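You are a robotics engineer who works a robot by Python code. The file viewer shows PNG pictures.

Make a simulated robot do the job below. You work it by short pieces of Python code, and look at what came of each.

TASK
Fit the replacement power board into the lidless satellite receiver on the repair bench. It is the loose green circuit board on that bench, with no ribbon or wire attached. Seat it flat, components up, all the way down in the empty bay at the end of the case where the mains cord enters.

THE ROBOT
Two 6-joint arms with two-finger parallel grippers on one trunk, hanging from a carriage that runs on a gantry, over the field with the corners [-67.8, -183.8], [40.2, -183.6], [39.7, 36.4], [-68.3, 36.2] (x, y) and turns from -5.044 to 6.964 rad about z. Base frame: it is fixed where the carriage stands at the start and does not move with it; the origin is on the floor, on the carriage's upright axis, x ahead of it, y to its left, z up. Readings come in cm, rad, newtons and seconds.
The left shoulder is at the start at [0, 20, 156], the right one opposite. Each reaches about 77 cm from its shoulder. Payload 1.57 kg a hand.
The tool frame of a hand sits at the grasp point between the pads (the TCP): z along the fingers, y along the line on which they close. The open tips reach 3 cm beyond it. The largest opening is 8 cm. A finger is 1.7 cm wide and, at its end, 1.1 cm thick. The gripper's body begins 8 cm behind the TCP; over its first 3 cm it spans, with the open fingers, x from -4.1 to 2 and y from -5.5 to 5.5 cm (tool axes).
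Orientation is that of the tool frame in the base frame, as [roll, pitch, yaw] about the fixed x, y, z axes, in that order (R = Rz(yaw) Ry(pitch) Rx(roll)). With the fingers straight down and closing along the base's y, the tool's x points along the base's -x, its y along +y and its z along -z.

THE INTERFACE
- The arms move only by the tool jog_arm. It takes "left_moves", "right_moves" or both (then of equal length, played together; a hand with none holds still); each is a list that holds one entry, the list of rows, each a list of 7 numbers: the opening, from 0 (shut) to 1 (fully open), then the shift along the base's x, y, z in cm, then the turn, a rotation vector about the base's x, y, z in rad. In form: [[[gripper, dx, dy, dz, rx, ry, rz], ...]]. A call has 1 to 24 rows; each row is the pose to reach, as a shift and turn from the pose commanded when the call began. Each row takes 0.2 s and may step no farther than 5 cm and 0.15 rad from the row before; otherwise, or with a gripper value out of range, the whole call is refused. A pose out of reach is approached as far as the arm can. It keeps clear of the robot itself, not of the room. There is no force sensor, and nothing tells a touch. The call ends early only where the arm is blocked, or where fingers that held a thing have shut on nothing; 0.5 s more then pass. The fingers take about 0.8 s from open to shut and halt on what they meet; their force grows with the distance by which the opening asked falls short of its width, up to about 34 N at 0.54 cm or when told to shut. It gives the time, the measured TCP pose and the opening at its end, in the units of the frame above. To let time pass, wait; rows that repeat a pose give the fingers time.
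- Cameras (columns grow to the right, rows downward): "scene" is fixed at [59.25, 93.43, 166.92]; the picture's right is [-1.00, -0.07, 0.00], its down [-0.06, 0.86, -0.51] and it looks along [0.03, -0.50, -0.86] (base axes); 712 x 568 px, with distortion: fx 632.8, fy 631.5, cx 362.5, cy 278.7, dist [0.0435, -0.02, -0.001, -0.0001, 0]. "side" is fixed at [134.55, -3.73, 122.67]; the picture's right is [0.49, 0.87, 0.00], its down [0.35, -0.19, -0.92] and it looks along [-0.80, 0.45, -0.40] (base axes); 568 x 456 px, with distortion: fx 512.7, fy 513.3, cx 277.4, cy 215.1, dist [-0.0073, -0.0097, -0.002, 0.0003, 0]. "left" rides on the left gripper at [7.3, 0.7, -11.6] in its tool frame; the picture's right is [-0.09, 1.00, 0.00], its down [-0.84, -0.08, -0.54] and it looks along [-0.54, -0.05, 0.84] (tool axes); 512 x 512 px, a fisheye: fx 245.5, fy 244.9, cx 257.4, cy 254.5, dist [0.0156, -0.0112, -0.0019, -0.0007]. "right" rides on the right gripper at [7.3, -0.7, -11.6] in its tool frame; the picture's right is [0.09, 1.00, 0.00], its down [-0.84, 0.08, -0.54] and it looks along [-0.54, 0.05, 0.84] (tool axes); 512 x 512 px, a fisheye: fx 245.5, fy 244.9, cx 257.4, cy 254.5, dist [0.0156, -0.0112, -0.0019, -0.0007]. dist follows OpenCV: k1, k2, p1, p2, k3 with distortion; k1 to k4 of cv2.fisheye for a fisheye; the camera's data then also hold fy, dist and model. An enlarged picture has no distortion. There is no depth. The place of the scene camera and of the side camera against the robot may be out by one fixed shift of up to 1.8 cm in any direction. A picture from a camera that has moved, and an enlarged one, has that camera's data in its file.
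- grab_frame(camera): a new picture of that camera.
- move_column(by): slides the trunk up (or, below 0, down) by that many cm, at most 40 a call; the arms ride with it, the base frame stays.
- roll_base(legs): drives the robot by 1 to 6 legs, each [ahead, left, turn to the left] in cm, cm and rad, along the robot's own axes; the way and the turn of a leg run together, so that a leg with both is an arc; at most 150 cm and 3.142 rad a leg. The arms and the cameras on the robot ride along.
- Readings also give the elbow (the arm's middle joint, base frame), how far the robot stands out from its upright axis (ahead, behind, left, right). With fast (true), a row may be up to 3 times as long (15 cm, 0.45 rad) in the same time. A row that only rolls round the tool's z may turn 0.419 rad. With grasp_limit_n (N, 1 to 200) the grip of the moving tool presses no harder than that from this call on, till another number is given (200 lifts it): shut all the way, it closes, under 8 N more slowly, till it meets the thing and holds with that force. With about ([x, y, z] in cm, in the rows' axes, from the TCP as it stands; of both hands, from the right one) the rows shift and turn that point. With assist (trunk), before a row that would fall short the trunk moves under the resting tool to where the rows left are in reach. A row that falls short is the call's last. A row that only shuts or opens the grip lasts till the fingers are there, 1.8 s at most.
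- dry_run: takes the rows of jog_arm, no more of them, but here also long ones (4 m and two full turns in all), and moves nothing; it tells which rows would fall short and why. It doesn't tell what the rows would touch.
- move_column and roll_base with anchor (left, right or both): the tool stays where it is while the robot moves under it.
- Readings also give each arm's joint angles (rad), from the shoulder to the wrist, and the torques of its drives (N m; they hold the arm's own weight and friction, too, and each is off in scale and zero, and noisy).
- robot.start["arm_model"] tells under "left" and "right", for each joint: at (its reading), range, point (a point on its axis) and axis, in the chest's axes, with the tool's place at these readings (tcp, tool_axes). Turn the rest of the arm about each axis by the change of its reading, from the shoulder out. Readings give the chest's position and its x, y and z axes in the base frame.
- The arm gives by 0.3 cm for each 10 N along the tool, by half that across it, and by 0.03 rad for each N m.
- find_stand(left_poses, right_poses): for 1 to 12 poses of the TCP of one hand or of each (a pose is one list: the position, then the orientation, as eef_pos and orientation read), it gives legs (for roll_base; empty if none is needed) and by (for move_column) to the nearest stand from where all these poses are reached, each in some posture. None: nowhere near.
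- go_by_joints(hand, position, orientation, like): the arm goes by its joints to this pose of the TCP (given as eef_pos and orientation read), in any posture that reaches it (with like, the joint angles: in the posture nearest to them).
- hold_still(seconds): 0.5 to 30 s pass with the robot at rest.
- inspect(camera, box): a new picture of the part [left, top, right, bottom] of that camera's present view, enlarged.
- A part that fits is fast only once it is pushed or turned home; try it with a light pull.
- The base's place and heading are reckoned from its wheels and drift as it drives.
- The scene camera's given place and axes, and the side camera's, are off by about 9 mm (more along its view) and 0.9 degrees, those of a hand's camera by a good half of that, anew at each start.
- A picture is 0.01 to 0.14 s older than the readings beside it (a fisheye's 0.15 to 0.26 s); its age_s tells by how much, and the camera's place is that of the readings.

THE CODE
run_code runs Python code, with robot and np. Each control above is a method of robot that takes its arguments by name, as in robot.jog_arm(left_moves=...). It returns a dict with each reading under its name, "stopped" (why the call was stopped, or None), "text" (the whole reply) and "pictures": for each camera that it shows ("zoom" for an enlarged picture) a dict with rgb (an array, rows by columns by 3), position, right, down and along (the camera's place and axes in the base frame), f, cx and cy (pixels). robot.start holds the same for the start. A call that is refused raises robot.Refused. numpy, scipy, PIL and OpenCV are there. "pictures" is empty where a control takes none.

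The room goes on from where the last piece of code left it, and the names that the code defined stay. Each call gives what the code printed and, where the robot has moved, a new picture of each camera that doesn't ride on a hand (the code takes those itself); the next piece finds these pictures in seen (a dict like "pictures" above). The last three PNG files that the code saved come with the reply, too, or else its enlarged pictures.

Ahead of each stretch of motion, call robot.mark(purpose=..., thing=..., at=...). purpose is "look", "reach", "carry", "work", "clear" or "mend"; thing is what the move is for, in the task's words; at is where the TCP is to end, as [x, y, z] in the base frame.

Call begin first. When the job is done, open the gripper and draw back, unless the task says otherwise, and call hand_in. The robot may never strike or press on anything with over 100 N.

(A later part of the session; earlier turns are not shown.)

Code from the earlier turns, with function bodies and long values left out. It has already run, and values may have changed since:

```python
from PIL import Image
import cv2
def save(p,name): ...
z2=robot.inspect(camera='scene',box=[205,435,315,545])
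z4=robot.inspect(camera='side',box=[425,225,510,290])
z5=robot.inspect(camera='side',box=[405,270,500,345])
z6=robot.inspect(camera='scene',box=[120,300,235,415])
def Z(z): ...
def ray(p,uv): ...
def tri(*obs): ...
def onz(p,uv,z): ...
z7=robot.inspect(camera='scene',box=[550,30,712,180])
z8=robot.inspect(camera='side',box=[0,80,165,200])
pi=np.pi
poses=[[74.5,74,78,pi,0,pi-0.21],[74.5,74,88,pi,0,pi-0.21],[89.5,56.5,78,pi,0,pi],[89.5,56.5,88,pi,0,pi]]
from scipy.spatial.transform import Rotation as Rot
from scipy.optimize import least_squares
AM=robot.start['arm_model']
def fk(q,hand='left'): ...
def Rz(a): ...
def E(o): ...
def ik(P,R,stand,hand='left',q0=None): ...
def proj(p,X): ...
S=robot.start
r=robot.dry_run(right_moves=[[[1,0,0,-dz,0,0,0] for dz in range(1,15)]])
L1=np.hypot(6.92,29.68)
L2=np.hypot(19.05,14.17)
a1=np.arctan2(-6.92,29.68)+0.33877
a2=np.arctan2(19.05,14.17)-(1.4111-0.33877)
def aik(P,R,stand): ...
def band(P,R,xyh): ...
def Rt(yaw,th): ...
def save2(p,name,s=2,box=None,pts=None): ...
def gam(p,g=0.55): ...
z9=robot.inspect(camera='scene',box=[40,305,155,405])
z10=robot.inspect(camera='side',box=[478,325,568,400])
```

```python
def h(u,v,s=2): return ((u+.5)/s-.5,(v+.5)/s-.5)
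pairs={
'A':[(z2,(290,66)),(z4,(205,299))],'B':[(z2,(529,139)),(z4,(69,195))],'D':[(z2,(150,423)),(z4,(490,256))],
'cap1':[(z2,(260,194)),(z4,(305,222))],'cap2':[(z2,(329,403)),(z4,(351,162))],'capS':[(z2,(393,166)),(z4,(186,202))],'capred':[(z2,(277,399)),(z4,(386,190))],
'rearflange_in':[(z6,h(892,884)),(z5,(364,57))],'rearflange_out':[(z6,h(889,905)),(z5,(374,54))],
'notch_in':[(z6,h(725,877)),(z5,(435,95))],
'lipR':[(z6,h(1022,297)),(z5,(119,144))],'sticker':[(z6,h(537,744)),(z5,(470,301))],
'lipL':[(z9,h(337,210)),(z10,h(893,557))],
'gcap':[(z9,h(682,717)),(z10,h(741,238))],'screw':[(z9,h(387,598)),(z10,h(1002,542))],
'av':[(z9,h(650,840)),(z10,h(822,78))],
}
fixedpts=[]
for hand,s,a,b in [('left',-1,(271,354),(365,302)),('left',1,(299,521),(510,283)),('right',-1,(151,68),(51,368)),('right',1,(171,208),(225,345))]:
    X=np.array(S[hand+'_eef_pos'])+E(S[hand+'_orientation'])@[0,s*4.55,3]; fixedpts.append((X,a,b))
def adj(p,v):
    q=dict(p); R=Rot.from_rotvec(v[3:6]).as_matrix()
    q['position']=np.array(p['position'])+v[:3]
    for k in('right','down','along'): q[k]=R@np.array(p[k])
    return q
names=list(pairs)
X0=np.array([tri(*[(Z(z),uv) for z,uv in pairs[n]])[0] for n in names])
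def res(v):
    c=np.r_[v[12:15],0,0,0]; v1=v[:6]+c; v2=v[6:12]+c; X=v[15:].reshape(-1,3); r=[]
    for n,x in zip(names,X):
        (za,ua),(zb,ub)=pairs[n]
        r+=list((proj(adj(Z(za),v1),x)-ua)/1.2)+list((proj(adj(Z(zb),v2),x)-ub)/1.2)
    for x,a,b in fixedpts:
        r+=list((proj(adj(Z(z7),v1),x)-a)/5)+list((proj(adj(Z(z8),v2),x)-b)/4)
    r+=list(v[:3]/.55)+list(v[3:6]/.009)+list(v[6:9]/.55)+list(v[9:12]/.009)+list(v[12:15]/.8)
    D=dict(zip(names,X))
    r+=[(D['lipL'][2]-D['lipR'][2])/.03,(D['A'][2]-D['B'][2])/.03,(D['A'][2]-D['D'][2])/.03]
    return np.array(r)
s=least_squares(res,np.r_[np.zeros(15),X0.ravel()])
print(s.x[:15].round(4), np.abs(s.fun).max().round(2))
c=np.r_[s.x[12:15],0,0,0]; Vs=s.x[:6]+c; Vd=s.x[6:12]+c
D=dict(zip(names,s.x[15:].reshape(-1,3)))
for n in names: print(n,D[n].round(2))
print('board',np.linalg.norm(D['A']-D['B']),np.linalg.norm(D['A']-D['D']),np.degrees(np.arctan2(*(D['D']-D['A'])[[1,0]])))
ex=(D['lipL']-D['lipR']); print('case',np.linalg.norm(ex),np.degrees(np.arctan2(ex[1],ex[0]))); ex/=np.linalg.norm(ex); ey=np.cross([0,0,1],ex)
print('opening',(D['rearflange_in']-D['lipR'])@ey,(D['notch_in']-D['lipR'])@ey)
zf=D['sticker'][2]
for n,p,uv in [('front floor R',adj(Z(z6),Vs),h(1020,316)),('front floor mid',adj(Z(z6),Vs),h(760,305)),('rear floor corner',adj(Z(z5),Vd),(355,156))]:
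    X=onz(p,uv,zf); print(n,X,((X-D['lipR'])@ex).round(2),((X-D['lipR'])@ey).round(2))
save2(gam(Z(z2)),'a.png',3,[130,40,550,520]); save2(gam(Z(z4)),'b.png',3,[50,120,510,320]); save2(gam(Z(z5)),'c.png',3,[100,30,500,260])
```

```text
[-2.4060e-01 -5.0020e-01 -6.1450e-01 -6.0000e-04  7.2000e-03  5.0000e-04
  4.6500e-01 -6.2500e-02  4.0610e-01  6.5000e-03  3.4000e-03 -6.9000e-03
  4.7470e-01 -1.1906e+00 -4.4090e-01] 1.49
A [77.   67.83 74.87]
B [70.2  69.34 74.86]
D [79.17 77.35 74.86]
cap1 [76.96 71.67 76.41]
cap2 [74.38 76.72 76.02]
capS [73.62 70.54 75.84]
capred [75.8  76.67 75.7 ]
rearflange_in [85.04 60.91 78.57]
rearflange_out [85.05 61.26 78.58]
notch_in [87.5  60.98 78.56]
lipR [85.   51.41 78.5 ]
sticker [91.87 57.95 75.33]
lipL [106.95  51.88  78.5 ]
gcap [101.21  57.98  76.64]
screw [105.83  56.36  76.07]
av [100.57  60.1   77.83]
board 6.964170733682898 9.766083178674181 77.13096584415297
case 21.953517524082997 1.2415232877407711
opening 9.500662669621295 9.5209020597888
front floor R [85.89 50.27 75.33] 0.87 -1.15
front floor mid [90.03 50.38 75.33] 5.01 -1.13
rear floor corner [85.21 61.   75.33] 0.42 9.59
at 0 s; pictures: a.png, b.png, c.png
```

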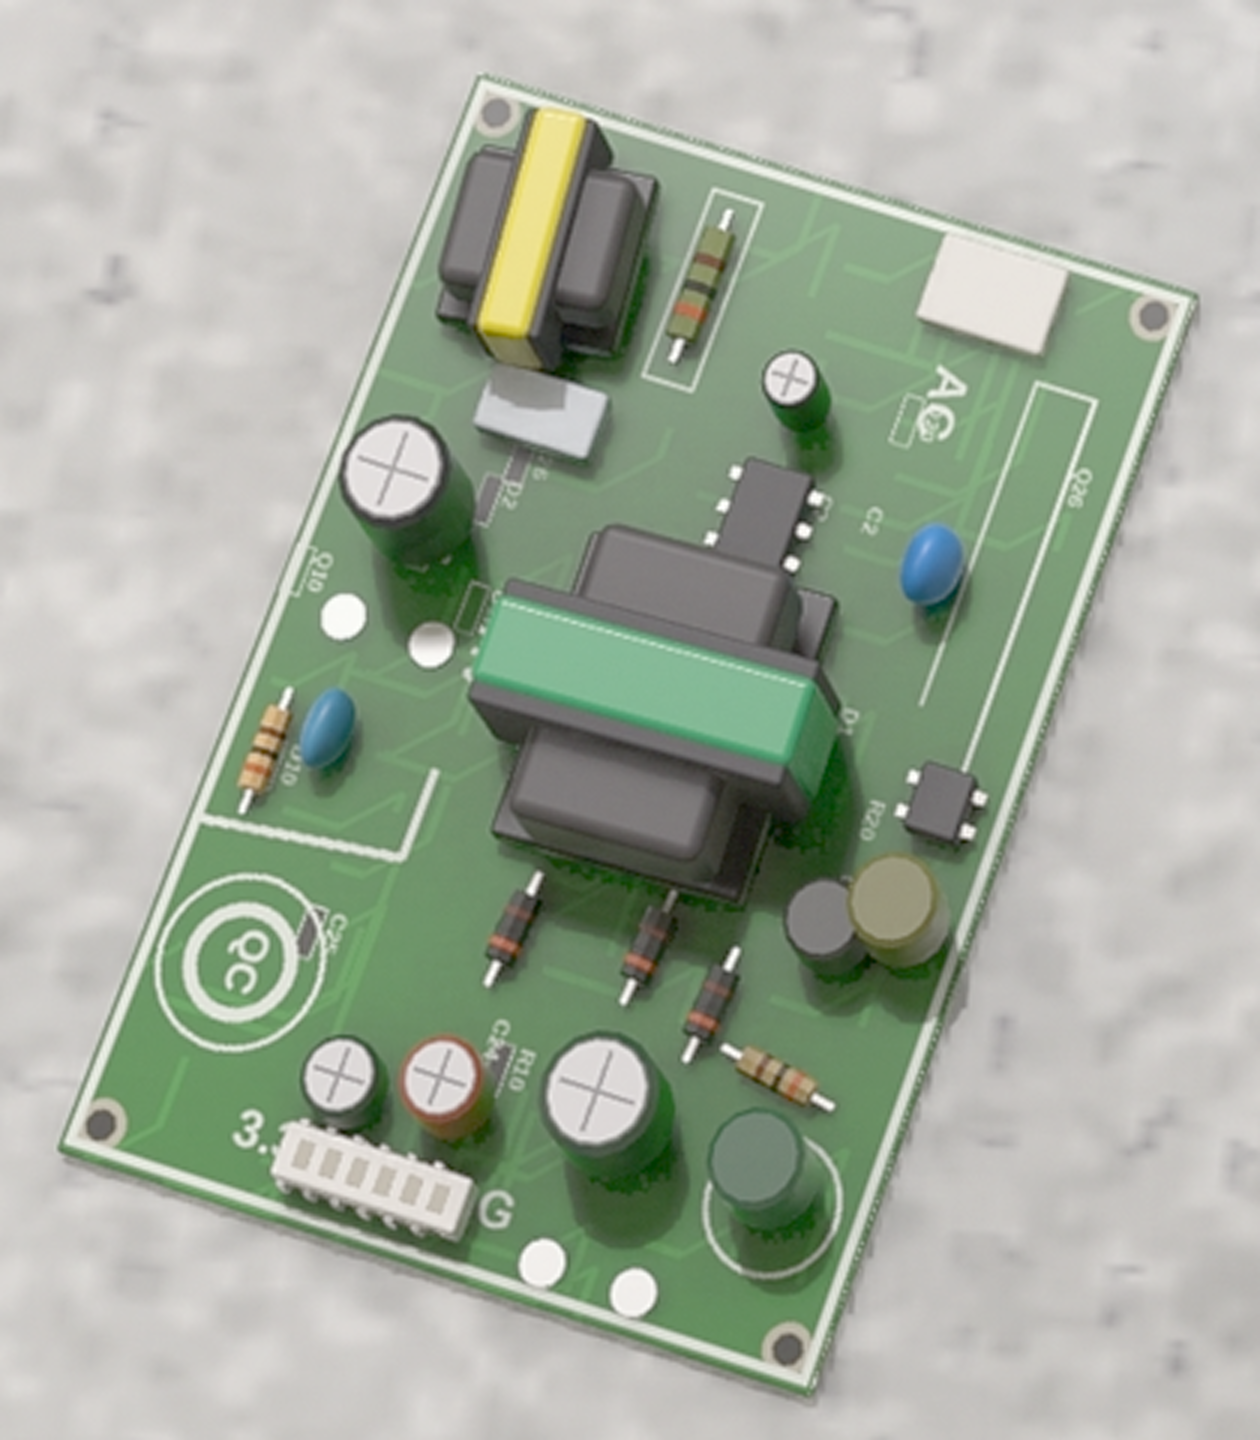

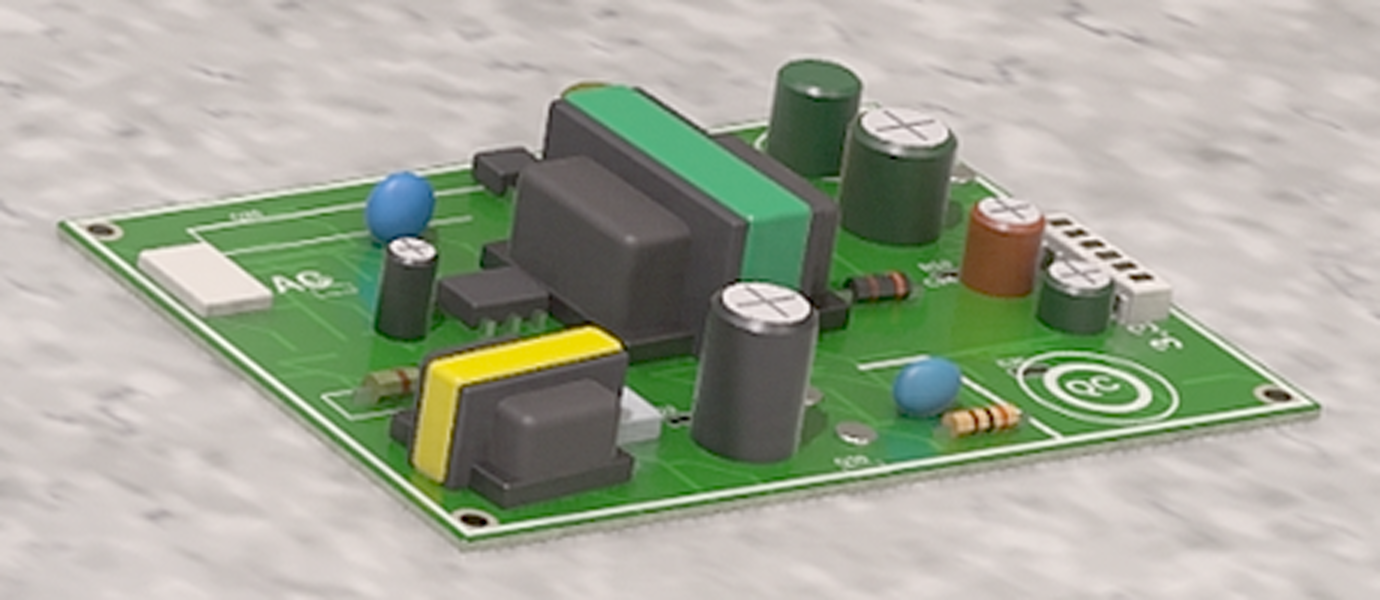

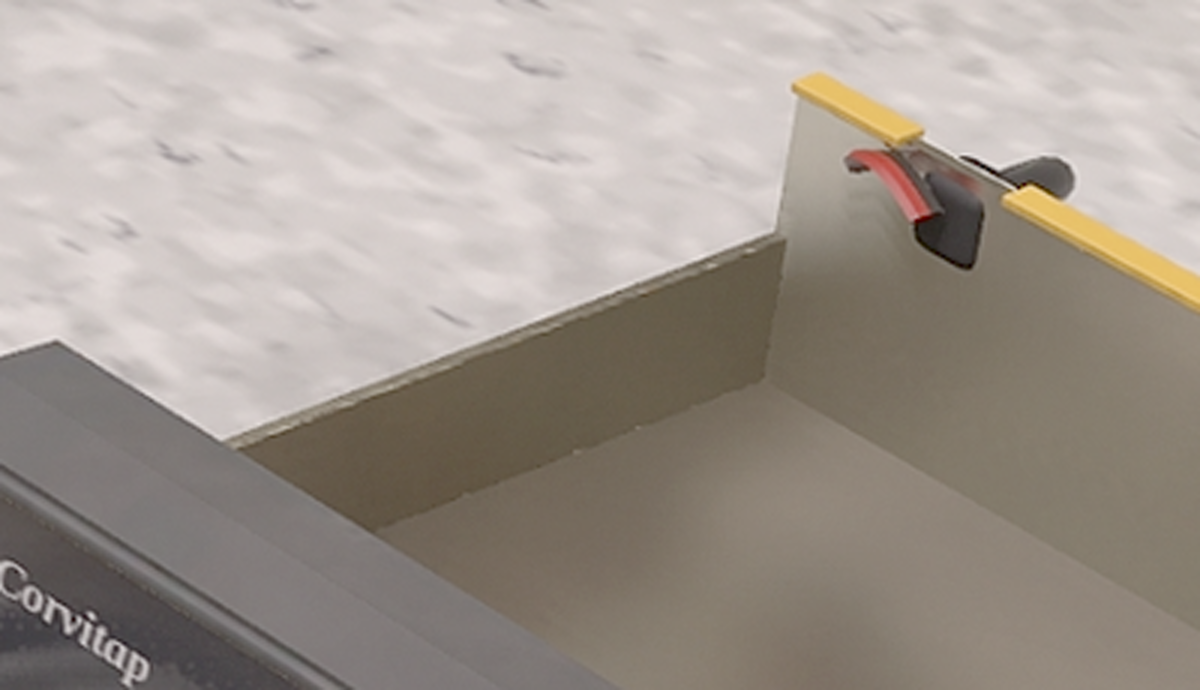

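```python
P2=adj(Z(z2),Vs); P4=adj(Z(z4),Vd)
def a3(u,v): return (130+(u+.5)/3-.5,40+(v+.5)/3-.5)
def b3(u,v): return (50+(u+.5)/3-.5,120+(v+.5)/3-.5)
A=tri((P2,a3(481,72)),(P4,b3(462,541)))[0];B=tri((P2,a3(1198,294)),(P4,b3(58,222)))[0];Dd=tri((P2,a3(58,1148)),(P4,b3(1321,407)))[0]
print(A,B,Dd,np.linalg.norm(A-B),np.linalg.norm(A-Dd), onz(P2,a3(811,1393),A[2]))
es=(Dd-A);es[2]=0;es/=np.linalg.norm(es);ew=np.cross([0,0,1],es)
def bf(X): d=np.array(X)-A; return np.array([d@ew,d@es,d[2]]).round(2)
for n,a,b in [('band +x front',(502,598),(748,222)),('band +x rear',(473,676),(811,208)),('band -x front',(812,686),(563,95)),('band -x rear',(786,765),(627,86)),('yellow front +x',(541,108),(447,388)),('yellow rear +x',(477,328),(622,349)),('cap1',(394,466),(764,302)),('blue',(328,728),(926,386))]:
    X,e=tri((P2,a3(*a)),(P4,b3(*b))); print(n,X,e,bf(X))
for hh in (0.6,0.8,1.0,1.2):
    for n,uv in [('olive',(893,897)),('dark',(822,917))]:
        X=onz(P2,a3(*uv),A[2]+hh); print(n,bf(X),((proj(P4,X)-[50,120])*3).round())
print('meter top', tri((adj(S['pictures']['scene'],Vs),(311,403)),(adj(S['pictures']['side'],Vd),(402,227))))
def Rg(yaw,th):
    # fingers lean toward heading yaw by th; camera (tool x) on the outer/upper side
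    d=np.array([np.cos(yaw),np.sin(yaw),0]); z=d*np.sin(th)+np.array([0,0,-np.cos(th)]); x=d*np.cos(th)+np.array([0,0,np.sin(th)])
    return np.c_[x,np.cross(z,x),z]
yb=np.radians(77.2); yc=np.radians(91.2)
for st in [(38.5,35,-0.55,126),(38.5,35,-0.65,128),(38.5,35,-0.75,130)]:
    print(st)
    for tip,yaw,th in [([74.5,73,84],yb,.42),([74.5,74,75.7],yb,.42),([82,65,85],yc,.55),([89.7,56,85],yc,.74),([89.7,55,78.4],yc,.74),([89.7,56,76.2],yc,.42),([89.7,54,88],yc,.42)]:
        R=Rg(yaw,th); best=min((ik(np.array(tip)-3*R[:,2],R,st,q0=[.8,.3,0,1.2,s5,1.3,s7]) for s5 in(-2.5,2.5) for s7 in (-1.5,1.5)),key=lambda t:t[1])
        print('  ',tip,best)
```

```text
[77.01 67.77 74.89] [70.19 69.32 74.9 ] [79.18 77.34 74.88] 6.9939259361248665 9.812945531286728 [72.36 78.87 74.89]
band +x front [75.76 72.78 76.53] [0.01, 0.01] [2.33 4.61 1.64]
band +x rear [75.91 73.47 76.58] [0.0, 0.0] [2.33 5.32 1.69]
band -x front [72.92 73.33 76.56] [0.02, 0.02] [5.22 4.52 1.67]
band -x rear [73.08 74.03 76.57] [0.01, 0.01] [5.22 5.24 1.68]
yellow front +x [76.16 68.32 76.01] [0.05, 0.05] [0.95 0.35 1.12]
yellow rear +x [76.45 70.35 76.05] [0.01, 0.01] [1.12 2.39 1.16]
cap1 [76.92 71.7  76.44] [0.0, 0.0] [0.96 3.81 1.55]
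blue [77.37 73.73 75.2 ] [0.01, 0.01] [0.97 5.89 0.31]
olive [6.32 5.84 0.6 ] [595. 126.]
dark [5.79 6.17 0.6 ] [654. 144.]
olive [6.35 5.86 0.8 ] [598. 107.]
dark [5.81 6.2  0.8 ] [658. 125.]
olive [6.39 5.89 1.  ] [601.  87.]
dark [5.85 6.23 1.  ] [661. 106.]
olive [6.43 5.92 1.2 ] [604.  68.]
dark [5.89 6.26 1.2 ] [664.  86.]
meter top (array([67.7 , 62.39, 81.06]), [0.46, 0.46])
(38.5, 35, -0.55, 126)
   [74.5, 73, 84] (array([0.99, 0.05, 2.16, 2.79, 1.92, 0.74]), 0.0)
   [74.5, 74, 75.7] (array([ 1.02, -0.02,  1.88,  2.82,  1.58,  0.83]), 0.0)
   [82, 65, 85] (array([0.54, 0.26, 1.83, 2.52, 2.01, 1.3 ]), 0.48)
   [89.7, 56, 85] (array([0.24, 0.58, 1.18, 2.39, 1.94, 1.68]), 0.0)
   [89.7, 55, 78.4] (array([0.22, 0.63, 0.81, 2.45, 1.71, 1.92]), 0.0)
   [89.7, 56, 76.2] (array([0.39, 0.51, 1.12, 2.72, 1.7 , 1.71]), 0.0)
   [89.7, 54, 88] (array([0.34, 0.58, 1.43, 2.64, 2.01, 1.57]), 2.46)
(38.5, 35, -0.65, 128)
   [74.5, 73, 84] (array([ 1.16, -0.01,  2.14,  2.82,  1.83,  0.71]), 0.0)
   [74.5, 74, 75.7] (array([ 1.19, -0.06,  1.83,  2.84,  1.48,  0.79]), 0.0)
   [82, 65, 85] (array([0.67, 0.2 , 1.85, 2.54, 1.97, 1.31]), 0.0)
   [89.7, 56, 85] (array([0.35, 0.5 , 1.24, 2.39, 1.91, 1.69]), 0.0)
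   [89.7, 55, 78.4] (array([0.33, 0.56, 0.86, 2.45, 1.68, 1.93]), 0.0)
   [89.7, 56, 76.2] (array([0.52, 0.45, 1.15, 2.73, 1.66, 1.7 ]), 0.0)
   [89.7, 54, 88] (array([0.46, 0.49, 1.52, 2.65, 2.01, 1.56]), 1.88)
(38.5, 35, -0.75, 130)
   [74.5, 73, 84] (array([ 1.33, -0.06,  2.1 ,  2.85,  1.72,  0.67]), 0.0)
   [74.5, 74, 75.7] (array([ 1.37, -0.08,  1.77,  2.86,  1.38,  0.74]), 0.0)
   [82, 65, 85] (array([0.82, 0.13, 1.85, 2.56, 1.89, 1.31]), 0.0)
   [89.7, 56, 85] (array([0.47, 0.43, 1.28, 2.4 , 1.87, 1.7 ]), 0.0)
   [89.7, 55, 78.4] (array([0.45, 0.49, 0.89, 2.45, 1.64, 1.94]), 0.0)
   [89.7, 56, 76.2] (array([0.64, 0.39, 1.16, 2.72, 1.61, 1.69]), 0.0)
   [89.7, 54, 88] (array([0.59, 0.42, 1.58, 2.67, 2.01, 1.54]), 1.05)
at 0 s; pictures: none, as the robot has not moved
```

```python
def show(r,hand='left'):
    print('stopped:',r['stopped'],'t',r['time'])
    for k in (hand+'_eef_pos',hand+'_orientation',hand+'_grip_width',hand+'_joint angles',hand+'_joint torques','robot x, y, heading','chest position'): print(' ',k,r.get(k))
TH=0.45
st=(38.6,35.2,-0.6,130)
for tip,yaw,th in [([74.2,72.5,82],yb,TH),([74.6,74,76],yb,TH),([82,66,82],yc,.55),([89.7,56,83],yc,.76),([89.7,55,78.4],yc,.76),([89.7,56,76.2],yc,TH),([89.7,54,84],yc,TH)]:
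    R=Rg(yaw,th); print(tip,ik(np.array(tip)-3*R[:,2],R,st,q0=[.8,.3,0,1.2,2.5,1.3,1.5]))
ph=-0.598; M=np.array([[np.sin(ph),-(1-np.cos(ph))],[1-np.cos(ph),np.sin(ph)]])/ph
al=np.linalg.solve(M,[38.6-0.1,35.2]); print(al)
end=np.array([38.6,35.2,0])+Rz(-0.6)@np.array(S['left_eef_pos'])
robot.mark(purpose='reach',thing='replacement power board',at=end.round(1).tolist())
r=robot.roll_base(legs=[[float(al[0]),float(al[1]),ph]]); show(r); print(r['right_eef_pos'])
h1=robot.grab_frame(camera='left'); save(h1['pictures']['left'],'c.png')
```

```text
[74.2, 72.5, 82] (array([ 1.03, -0.08,  2.02,  2.79,  1.65,  0.84]), 0.0)
[74.6, 74, 76] (array([ 1.08, -0.07,  1.75,  2.8 ,  1.4 ,  0.88]), 0.0)
[82, 66, 82] (array([0.63, 0.19, 1.65, 2.58, 1.79, 1.42]), 0.0)
[89.7, 56, 83] (array([0.28, 0.57, 0.95, 2.42, 1.76, 1.86]), 0.0)
[89.7, 55, 78.4] (array([0.26, 0.72, 0.44, 2.44, 1.5 , 2.11]), 0.0)
[89.7, 56, 76.2] (array([0.43, 0.51, 0.95, 2.7 , 1.55, 1.79]), 0.0)
[89.7, 54, 84] (array([0.38, 0.5 , 1.3 , 2.68, 1.88, 1.68]), 0.0)
[26.82099036 45.65622261]
stopped: None t 3.2
  left_eef_pos [68.47, 38.62, 92.43]
  left_orientation [3.141, 0.5, 2.544]
  left_grip_width 8.01
  left_joint angles [0.0, -0.339, 0.0, 1.412, 0.0, -0.572, 0.0]
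  left_joint torques [-0.01, 0.58, -0.28, 3.36, -0.11, 0.52, 0.03]
  robot x, y, heading [38.12, 35.09, -0.597]
  chest position [38.27, 35.07, 156.07]
[62.11, 21.14, 92.45]
at 3 s; pictures: scene, side, c.png
```

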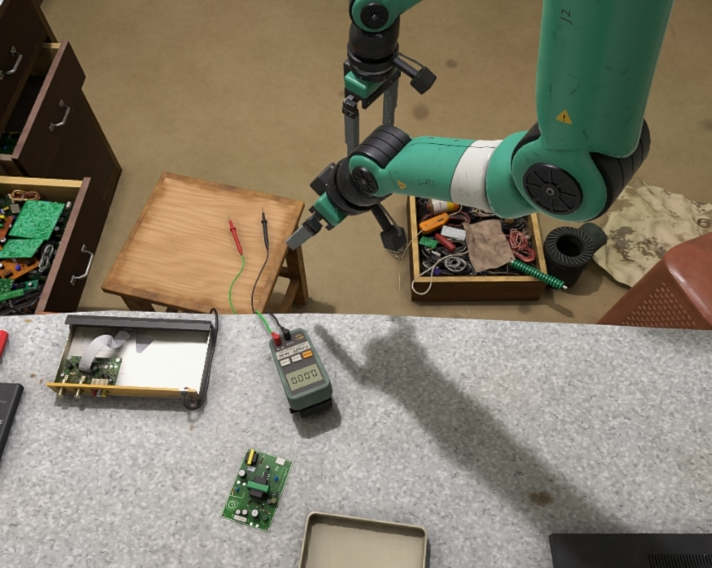

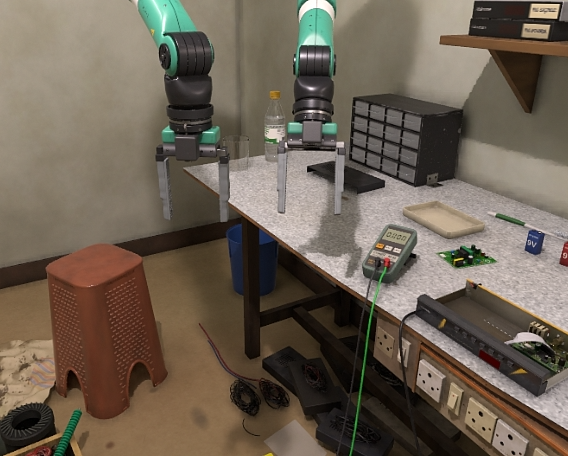

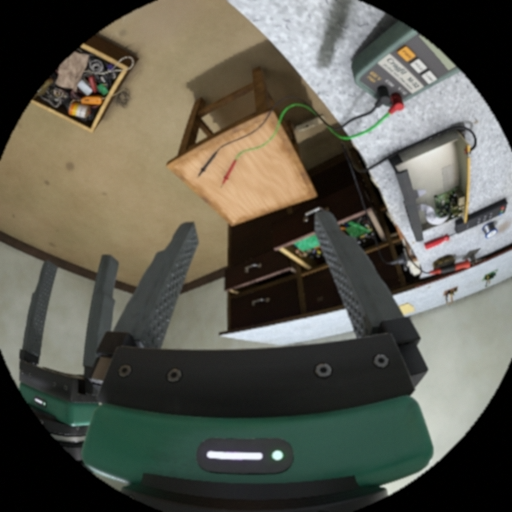

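```python
r1=r
k1=robot.inspect(camera='left',box=[375,120,500,245]); save2(gam(Z(k1),.7),'a.png',2)
k2=robot.inspect(camera='left',box=[150,130,370,350]); save2(gam(Z(k2),.6),'b.png',2)
k3=robot.inspect(camera='side',box=[262,150,358,227]); save2(gam(Z(k3),.7),'c.png',2)
for k in (k1,k2): print({a:b for a,b in Z(k).items() if a!='rgb'},Z(k)['rgb'].shape)
print({a:b for a,b in h1['pictures']['left'].items() if a!='rgb'})
for n in ('lipR','lipL','rearflange_in','sticker'): print(n,proj(Z(k1),D[n])*2)
P=np.array(r['left_eef_pos']);R=E(r['left_orientation'])
for s_ in(-1,1):
    print(proj(adj(Z(k3),Vd),P+R@[0,s_*4.55,3])*2, proj(Z(k2),P+R@[.85,s_*4.0,3])*2, proj(Z(k2),P+R@[-.85,s_*4.0,3])*2)
```

```text
{'position': array([59.04, 46.04, 98.96]), 'right': array([0.6265, 0.7783, 0.0427]), 'down': array([ 0.3494, -0.3293,  0.8772]), 'along': array([ 0.6967, -0.5347, -0.4782]), 'f': 243.5, 'cx': -10.4, 'cy': 522.0, 'age_s': 0.182} (512, 512, 3)
{'position': array([59.04, 46.04, 98.96]), 'right': array([0.6265, 0.7783, 0.0427]), 'down': array([ 0.3494, -0.3293,  0.8772]), 'along': array([ 0.6967, -0.5347, -0.4782]), 'f': 484.0, 'cx': 248.8, 'cy': 294.5, 'age_s': 0.182} (512, 512, 3)
{'position': array([59.04, 46.04, 98.96]), 'right': array([0.6265, 0.7783, 0.0427]), 'down': array([ 0.3494, -0.3293,  0.8772]), 'along': array([ 0.6967, -0.5347, -0.4782]), 'f': 245.5, 'cx': 257.4, 'cy': 254.5, 'fy': 244.9, 'dist': array([ 0.0156, -0.0112, -0.0019, -0.0007]), 'model': 'fisheye', 'age_s': 0.182}
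lipR [360.31242114 836.62267572]
lipL [ 388.94323112 1005.89786511]
rearflange_in [639.17244624 709.03241976]
sticker [484.08892333 813.09842945]
[191.84359395 735.57526036] [242.13352943 465.748814  ] [264.92530231 554.21961227]
[839.26936044 758.07301815] [732.45277004 424.95429996] [728.41035167 517.88008761]
at 3 s; pictures: a.png, b.png, c.png
```

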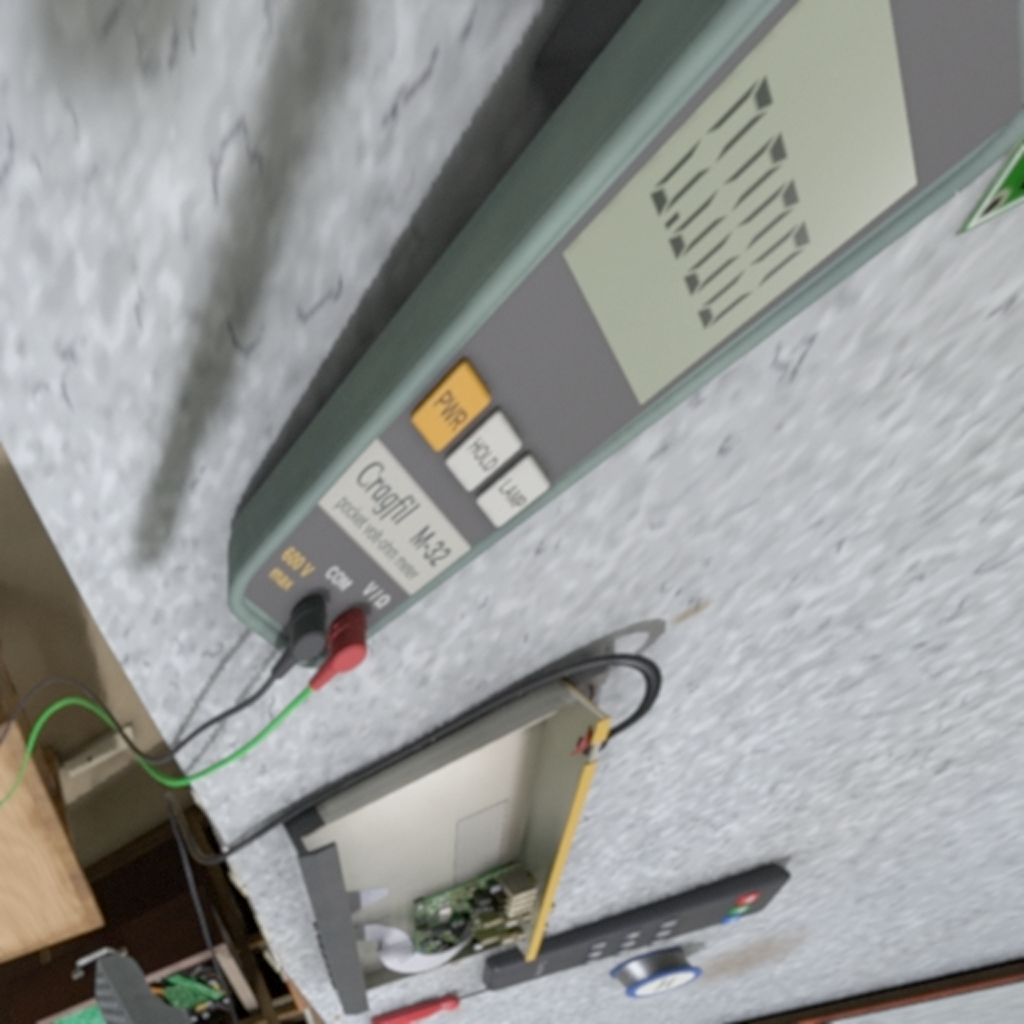

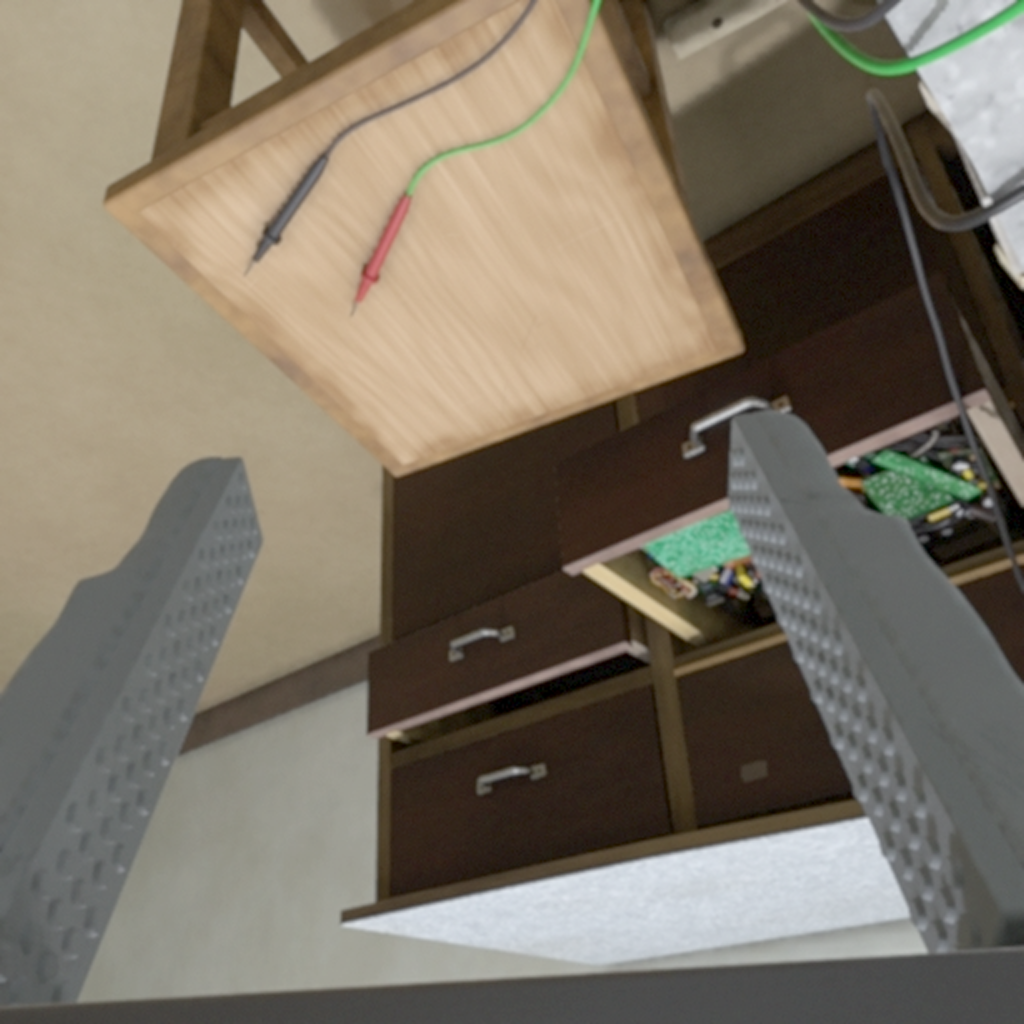

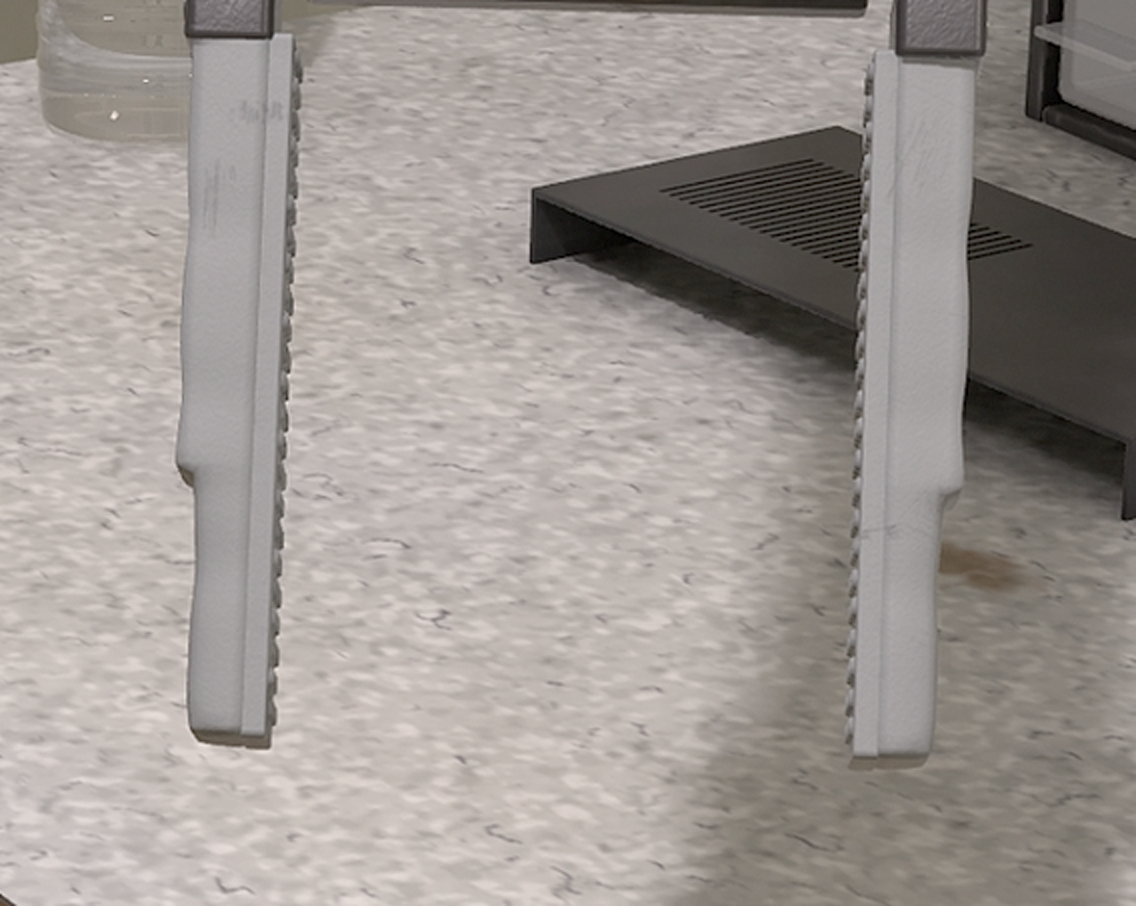

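```python
R=Rg(yb,TH); tip=np.array([73.8,70.5,82.5]); P=tip-3*R[:,2]
st=(38.27,35.07,-0.597,129.07)
q,e=ik(P,R,st,q0=[.8,.3,0,1.2,2.5,1.3,1.5]); print(q,e)
like=[float(x) for x in (q[0],q[1],0,q[2],q[3],q[4],q[5])]
robot.mark(purpose='reach',thing='replacement power board',at=P.round(1).tolist())
r=robot.go_by_joints(hand='left',position=(P+[0,0,27]).tolist(),orientation=Rot.from_matrix(R).as_euler('xyz').tolist(),like=like); show(r)
r2=r
h2=robot.grab_frame(camera='left'); save(h2['pictures']['left'],'c.png')
```

```text
[ 0.95 -0.09  2.1   2.76  1.74  0.88] 0.0
stopped: None t 6.8
  left_eef_pos [73.5, 69.27, 112.21]
  left_orientation [3.138, -0.452, 1.352]
  left_grip_width 8.01
  left_joint angles [0.951, -0.096, 0.0, 2.103, 2.761, 1.735, 0.881]
  left_joint torques [0.64, 4.48, -0.31, 3.56, -0.3, -0.24, 0.04]
  robot x, y, heading [38.15, 35.11, -0.597]
  chest position [38.31, 35.09, 156.07]
at 7 s; pictures: scene, side, c.png
```

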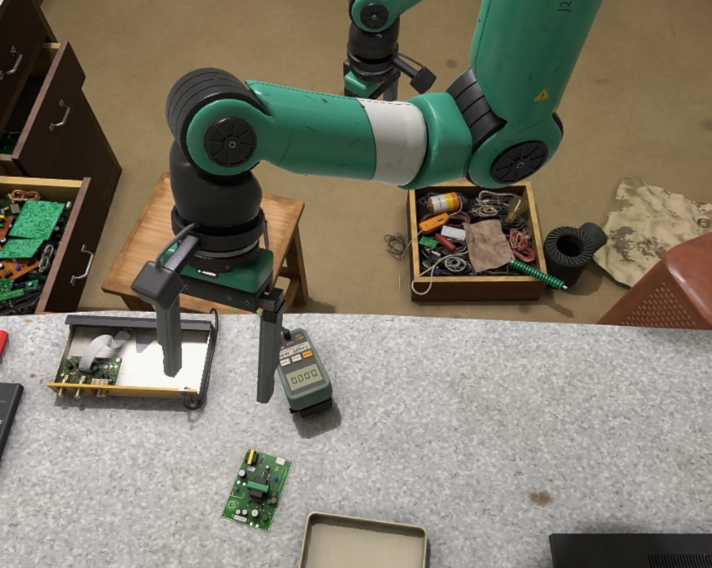

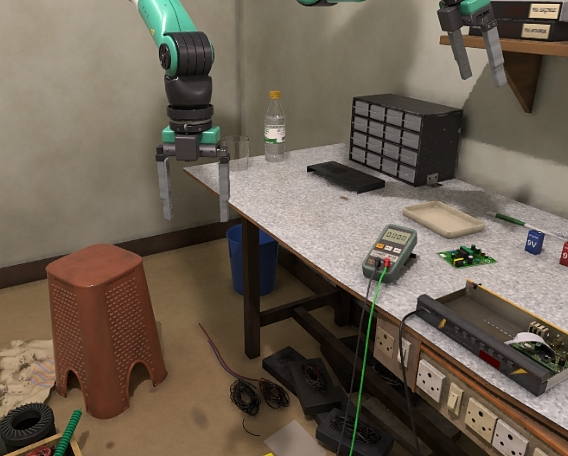

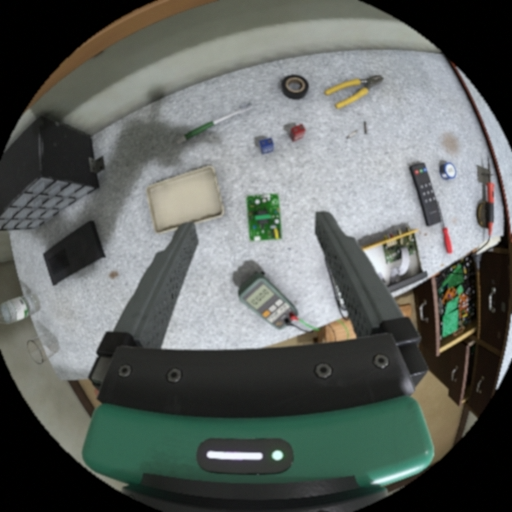

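```python
k4=robot.inspect(camera='left',box=[222,175,307,260])
k5=robot.inspect(camera='left',box=[345,215,435,305])
robot.mark(purpose='reach',thing='replacement power board',at=P.round(1).tolist())
r=robot.move_column(by=-27); show(r); r3=r
h3=robot.grab_frame(camera='left'); save(h3['pictures']['left'],'c.png')
save2(gam(Z(k4),.7),'a.png',2); save2(gam(Z(k5),.7),'b.png',2)
```

```text
stopped: None t 10.6
  left_eef_pos [73.55, 69.25, 85.24]
  left_orientation [3.138, -0.452, 1.352]
  left_grip_width 8.01
  left_joint angles [0.951, -0.093, 0.0, 2.103, 2.763, 1.738, 0.88]
  left_joint torques [0.2, 4.04, -0.3, 3.56, -0.36, -0.42, 0.03]
  robot x, y, heading [38.15, 35.11, -0.597]
  chest position [38.37, 35.12, 128.97]
at 11 s; pictures: scene, side, c.png, a.png, b.png
```

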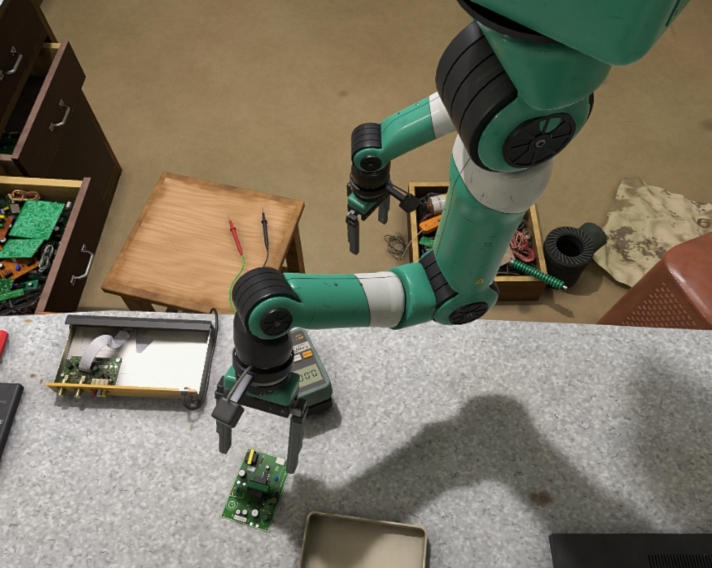

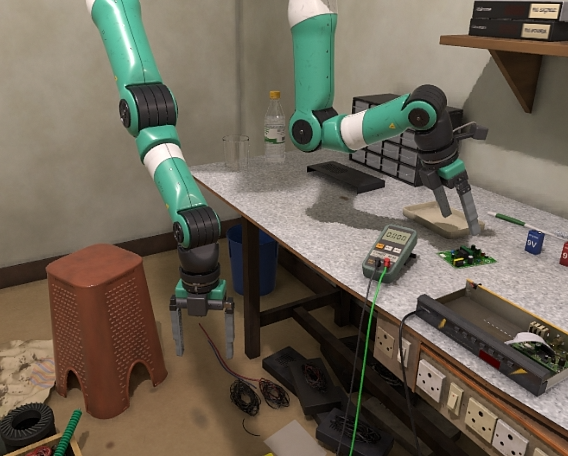

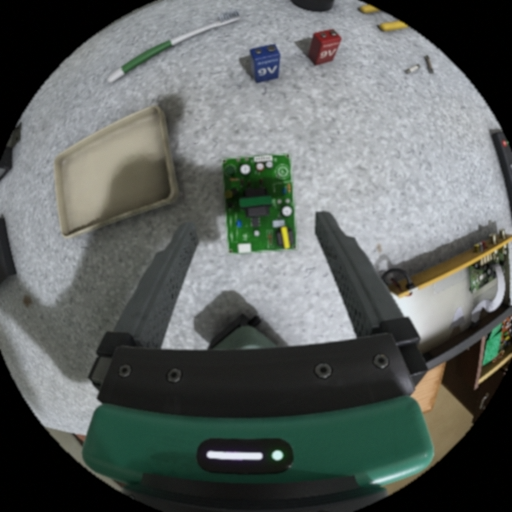

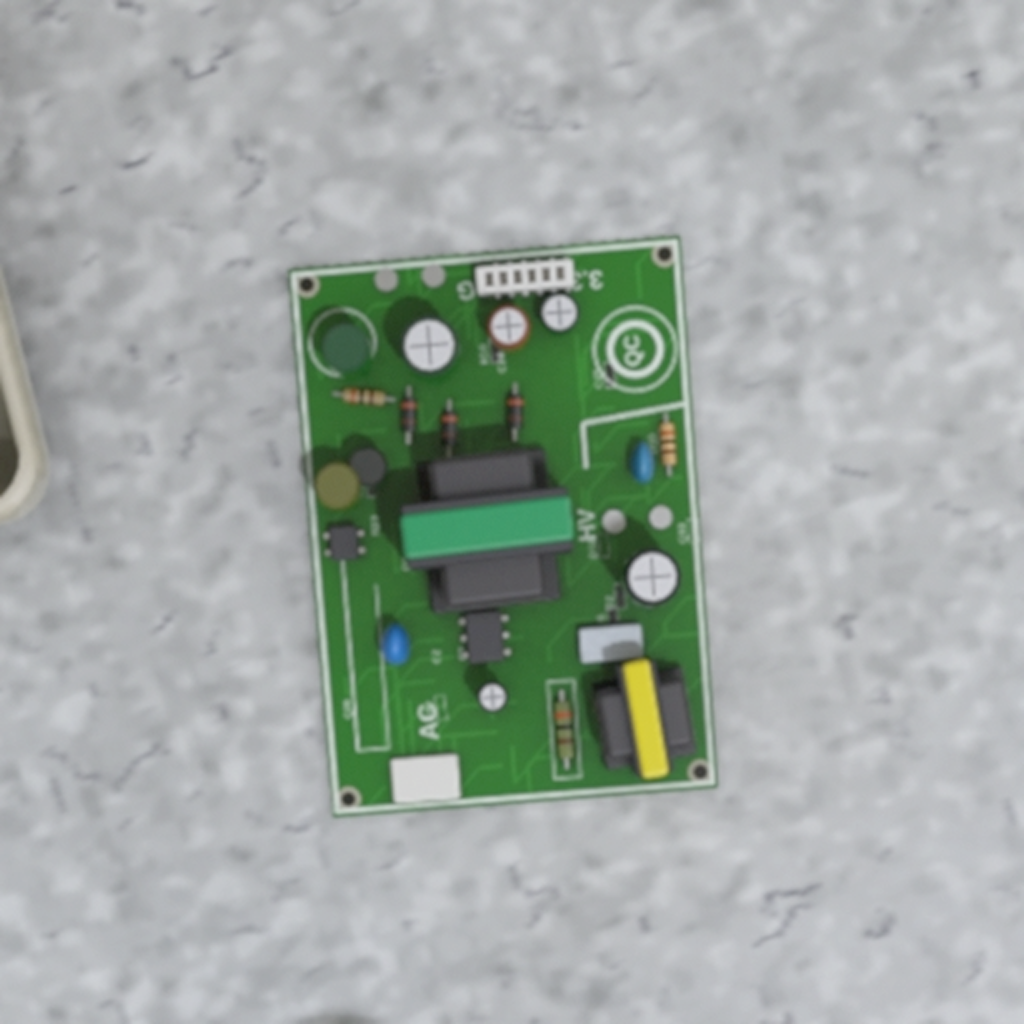

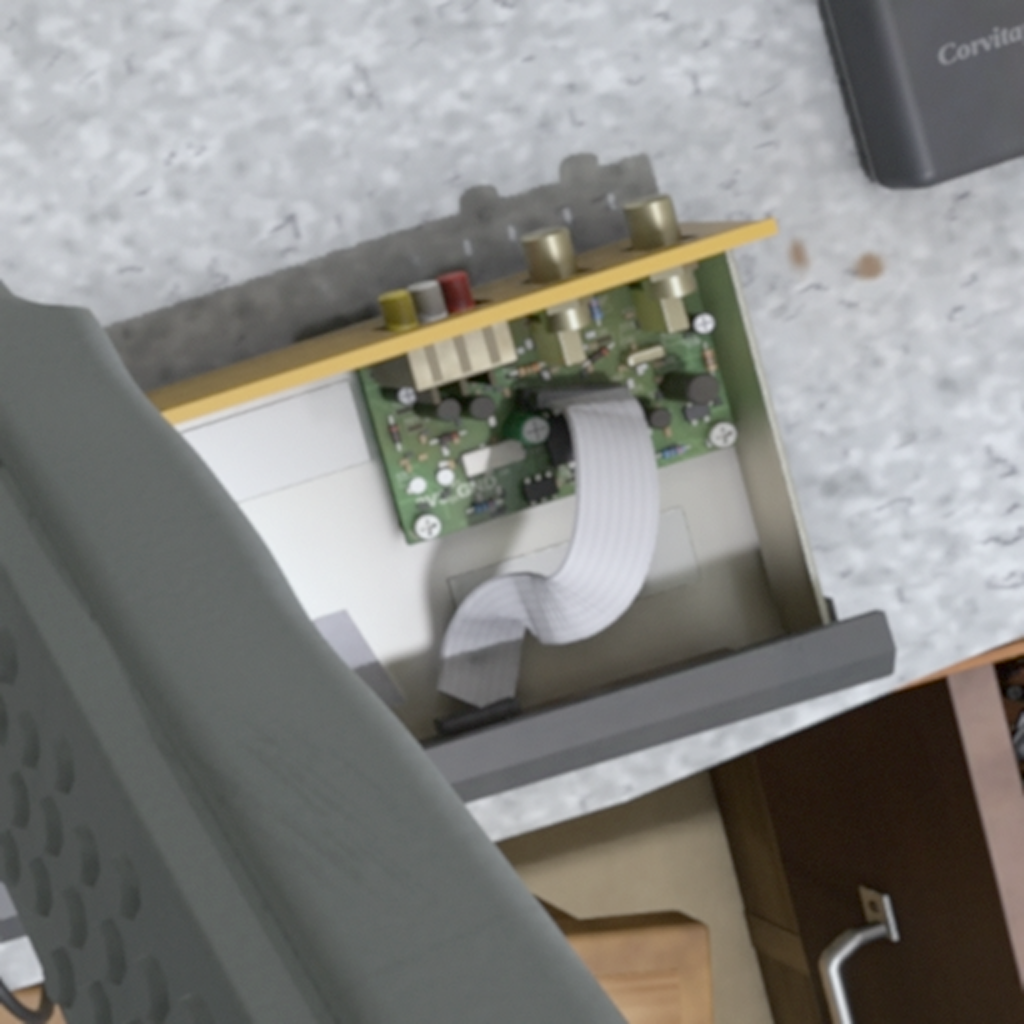

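```python
k6=robot.inspect(camera='left',box=[200,143,320,263]); save2(gam(Z(k6),.7),'a.png',2)
k7=robot.inspect(camera='side',box=[420,190,515,275]); save2(gam(Z(k7),.7),'b.png',2)
k8=robot.inspect(camera='scene',box=[200,430,320,535]); save2(gam(Z(k8),.7),'c.png',2)
k9=robot.inspect(camera='left',box=[390,245,480,335])
k10=robot.inspect(camera='left',box=[150,190,236,276]); k11=robot.inspect(camera='left',box=[285,185,371,271])
```

```text
at 11 s; pictures: a.png, b.png, c.png
```

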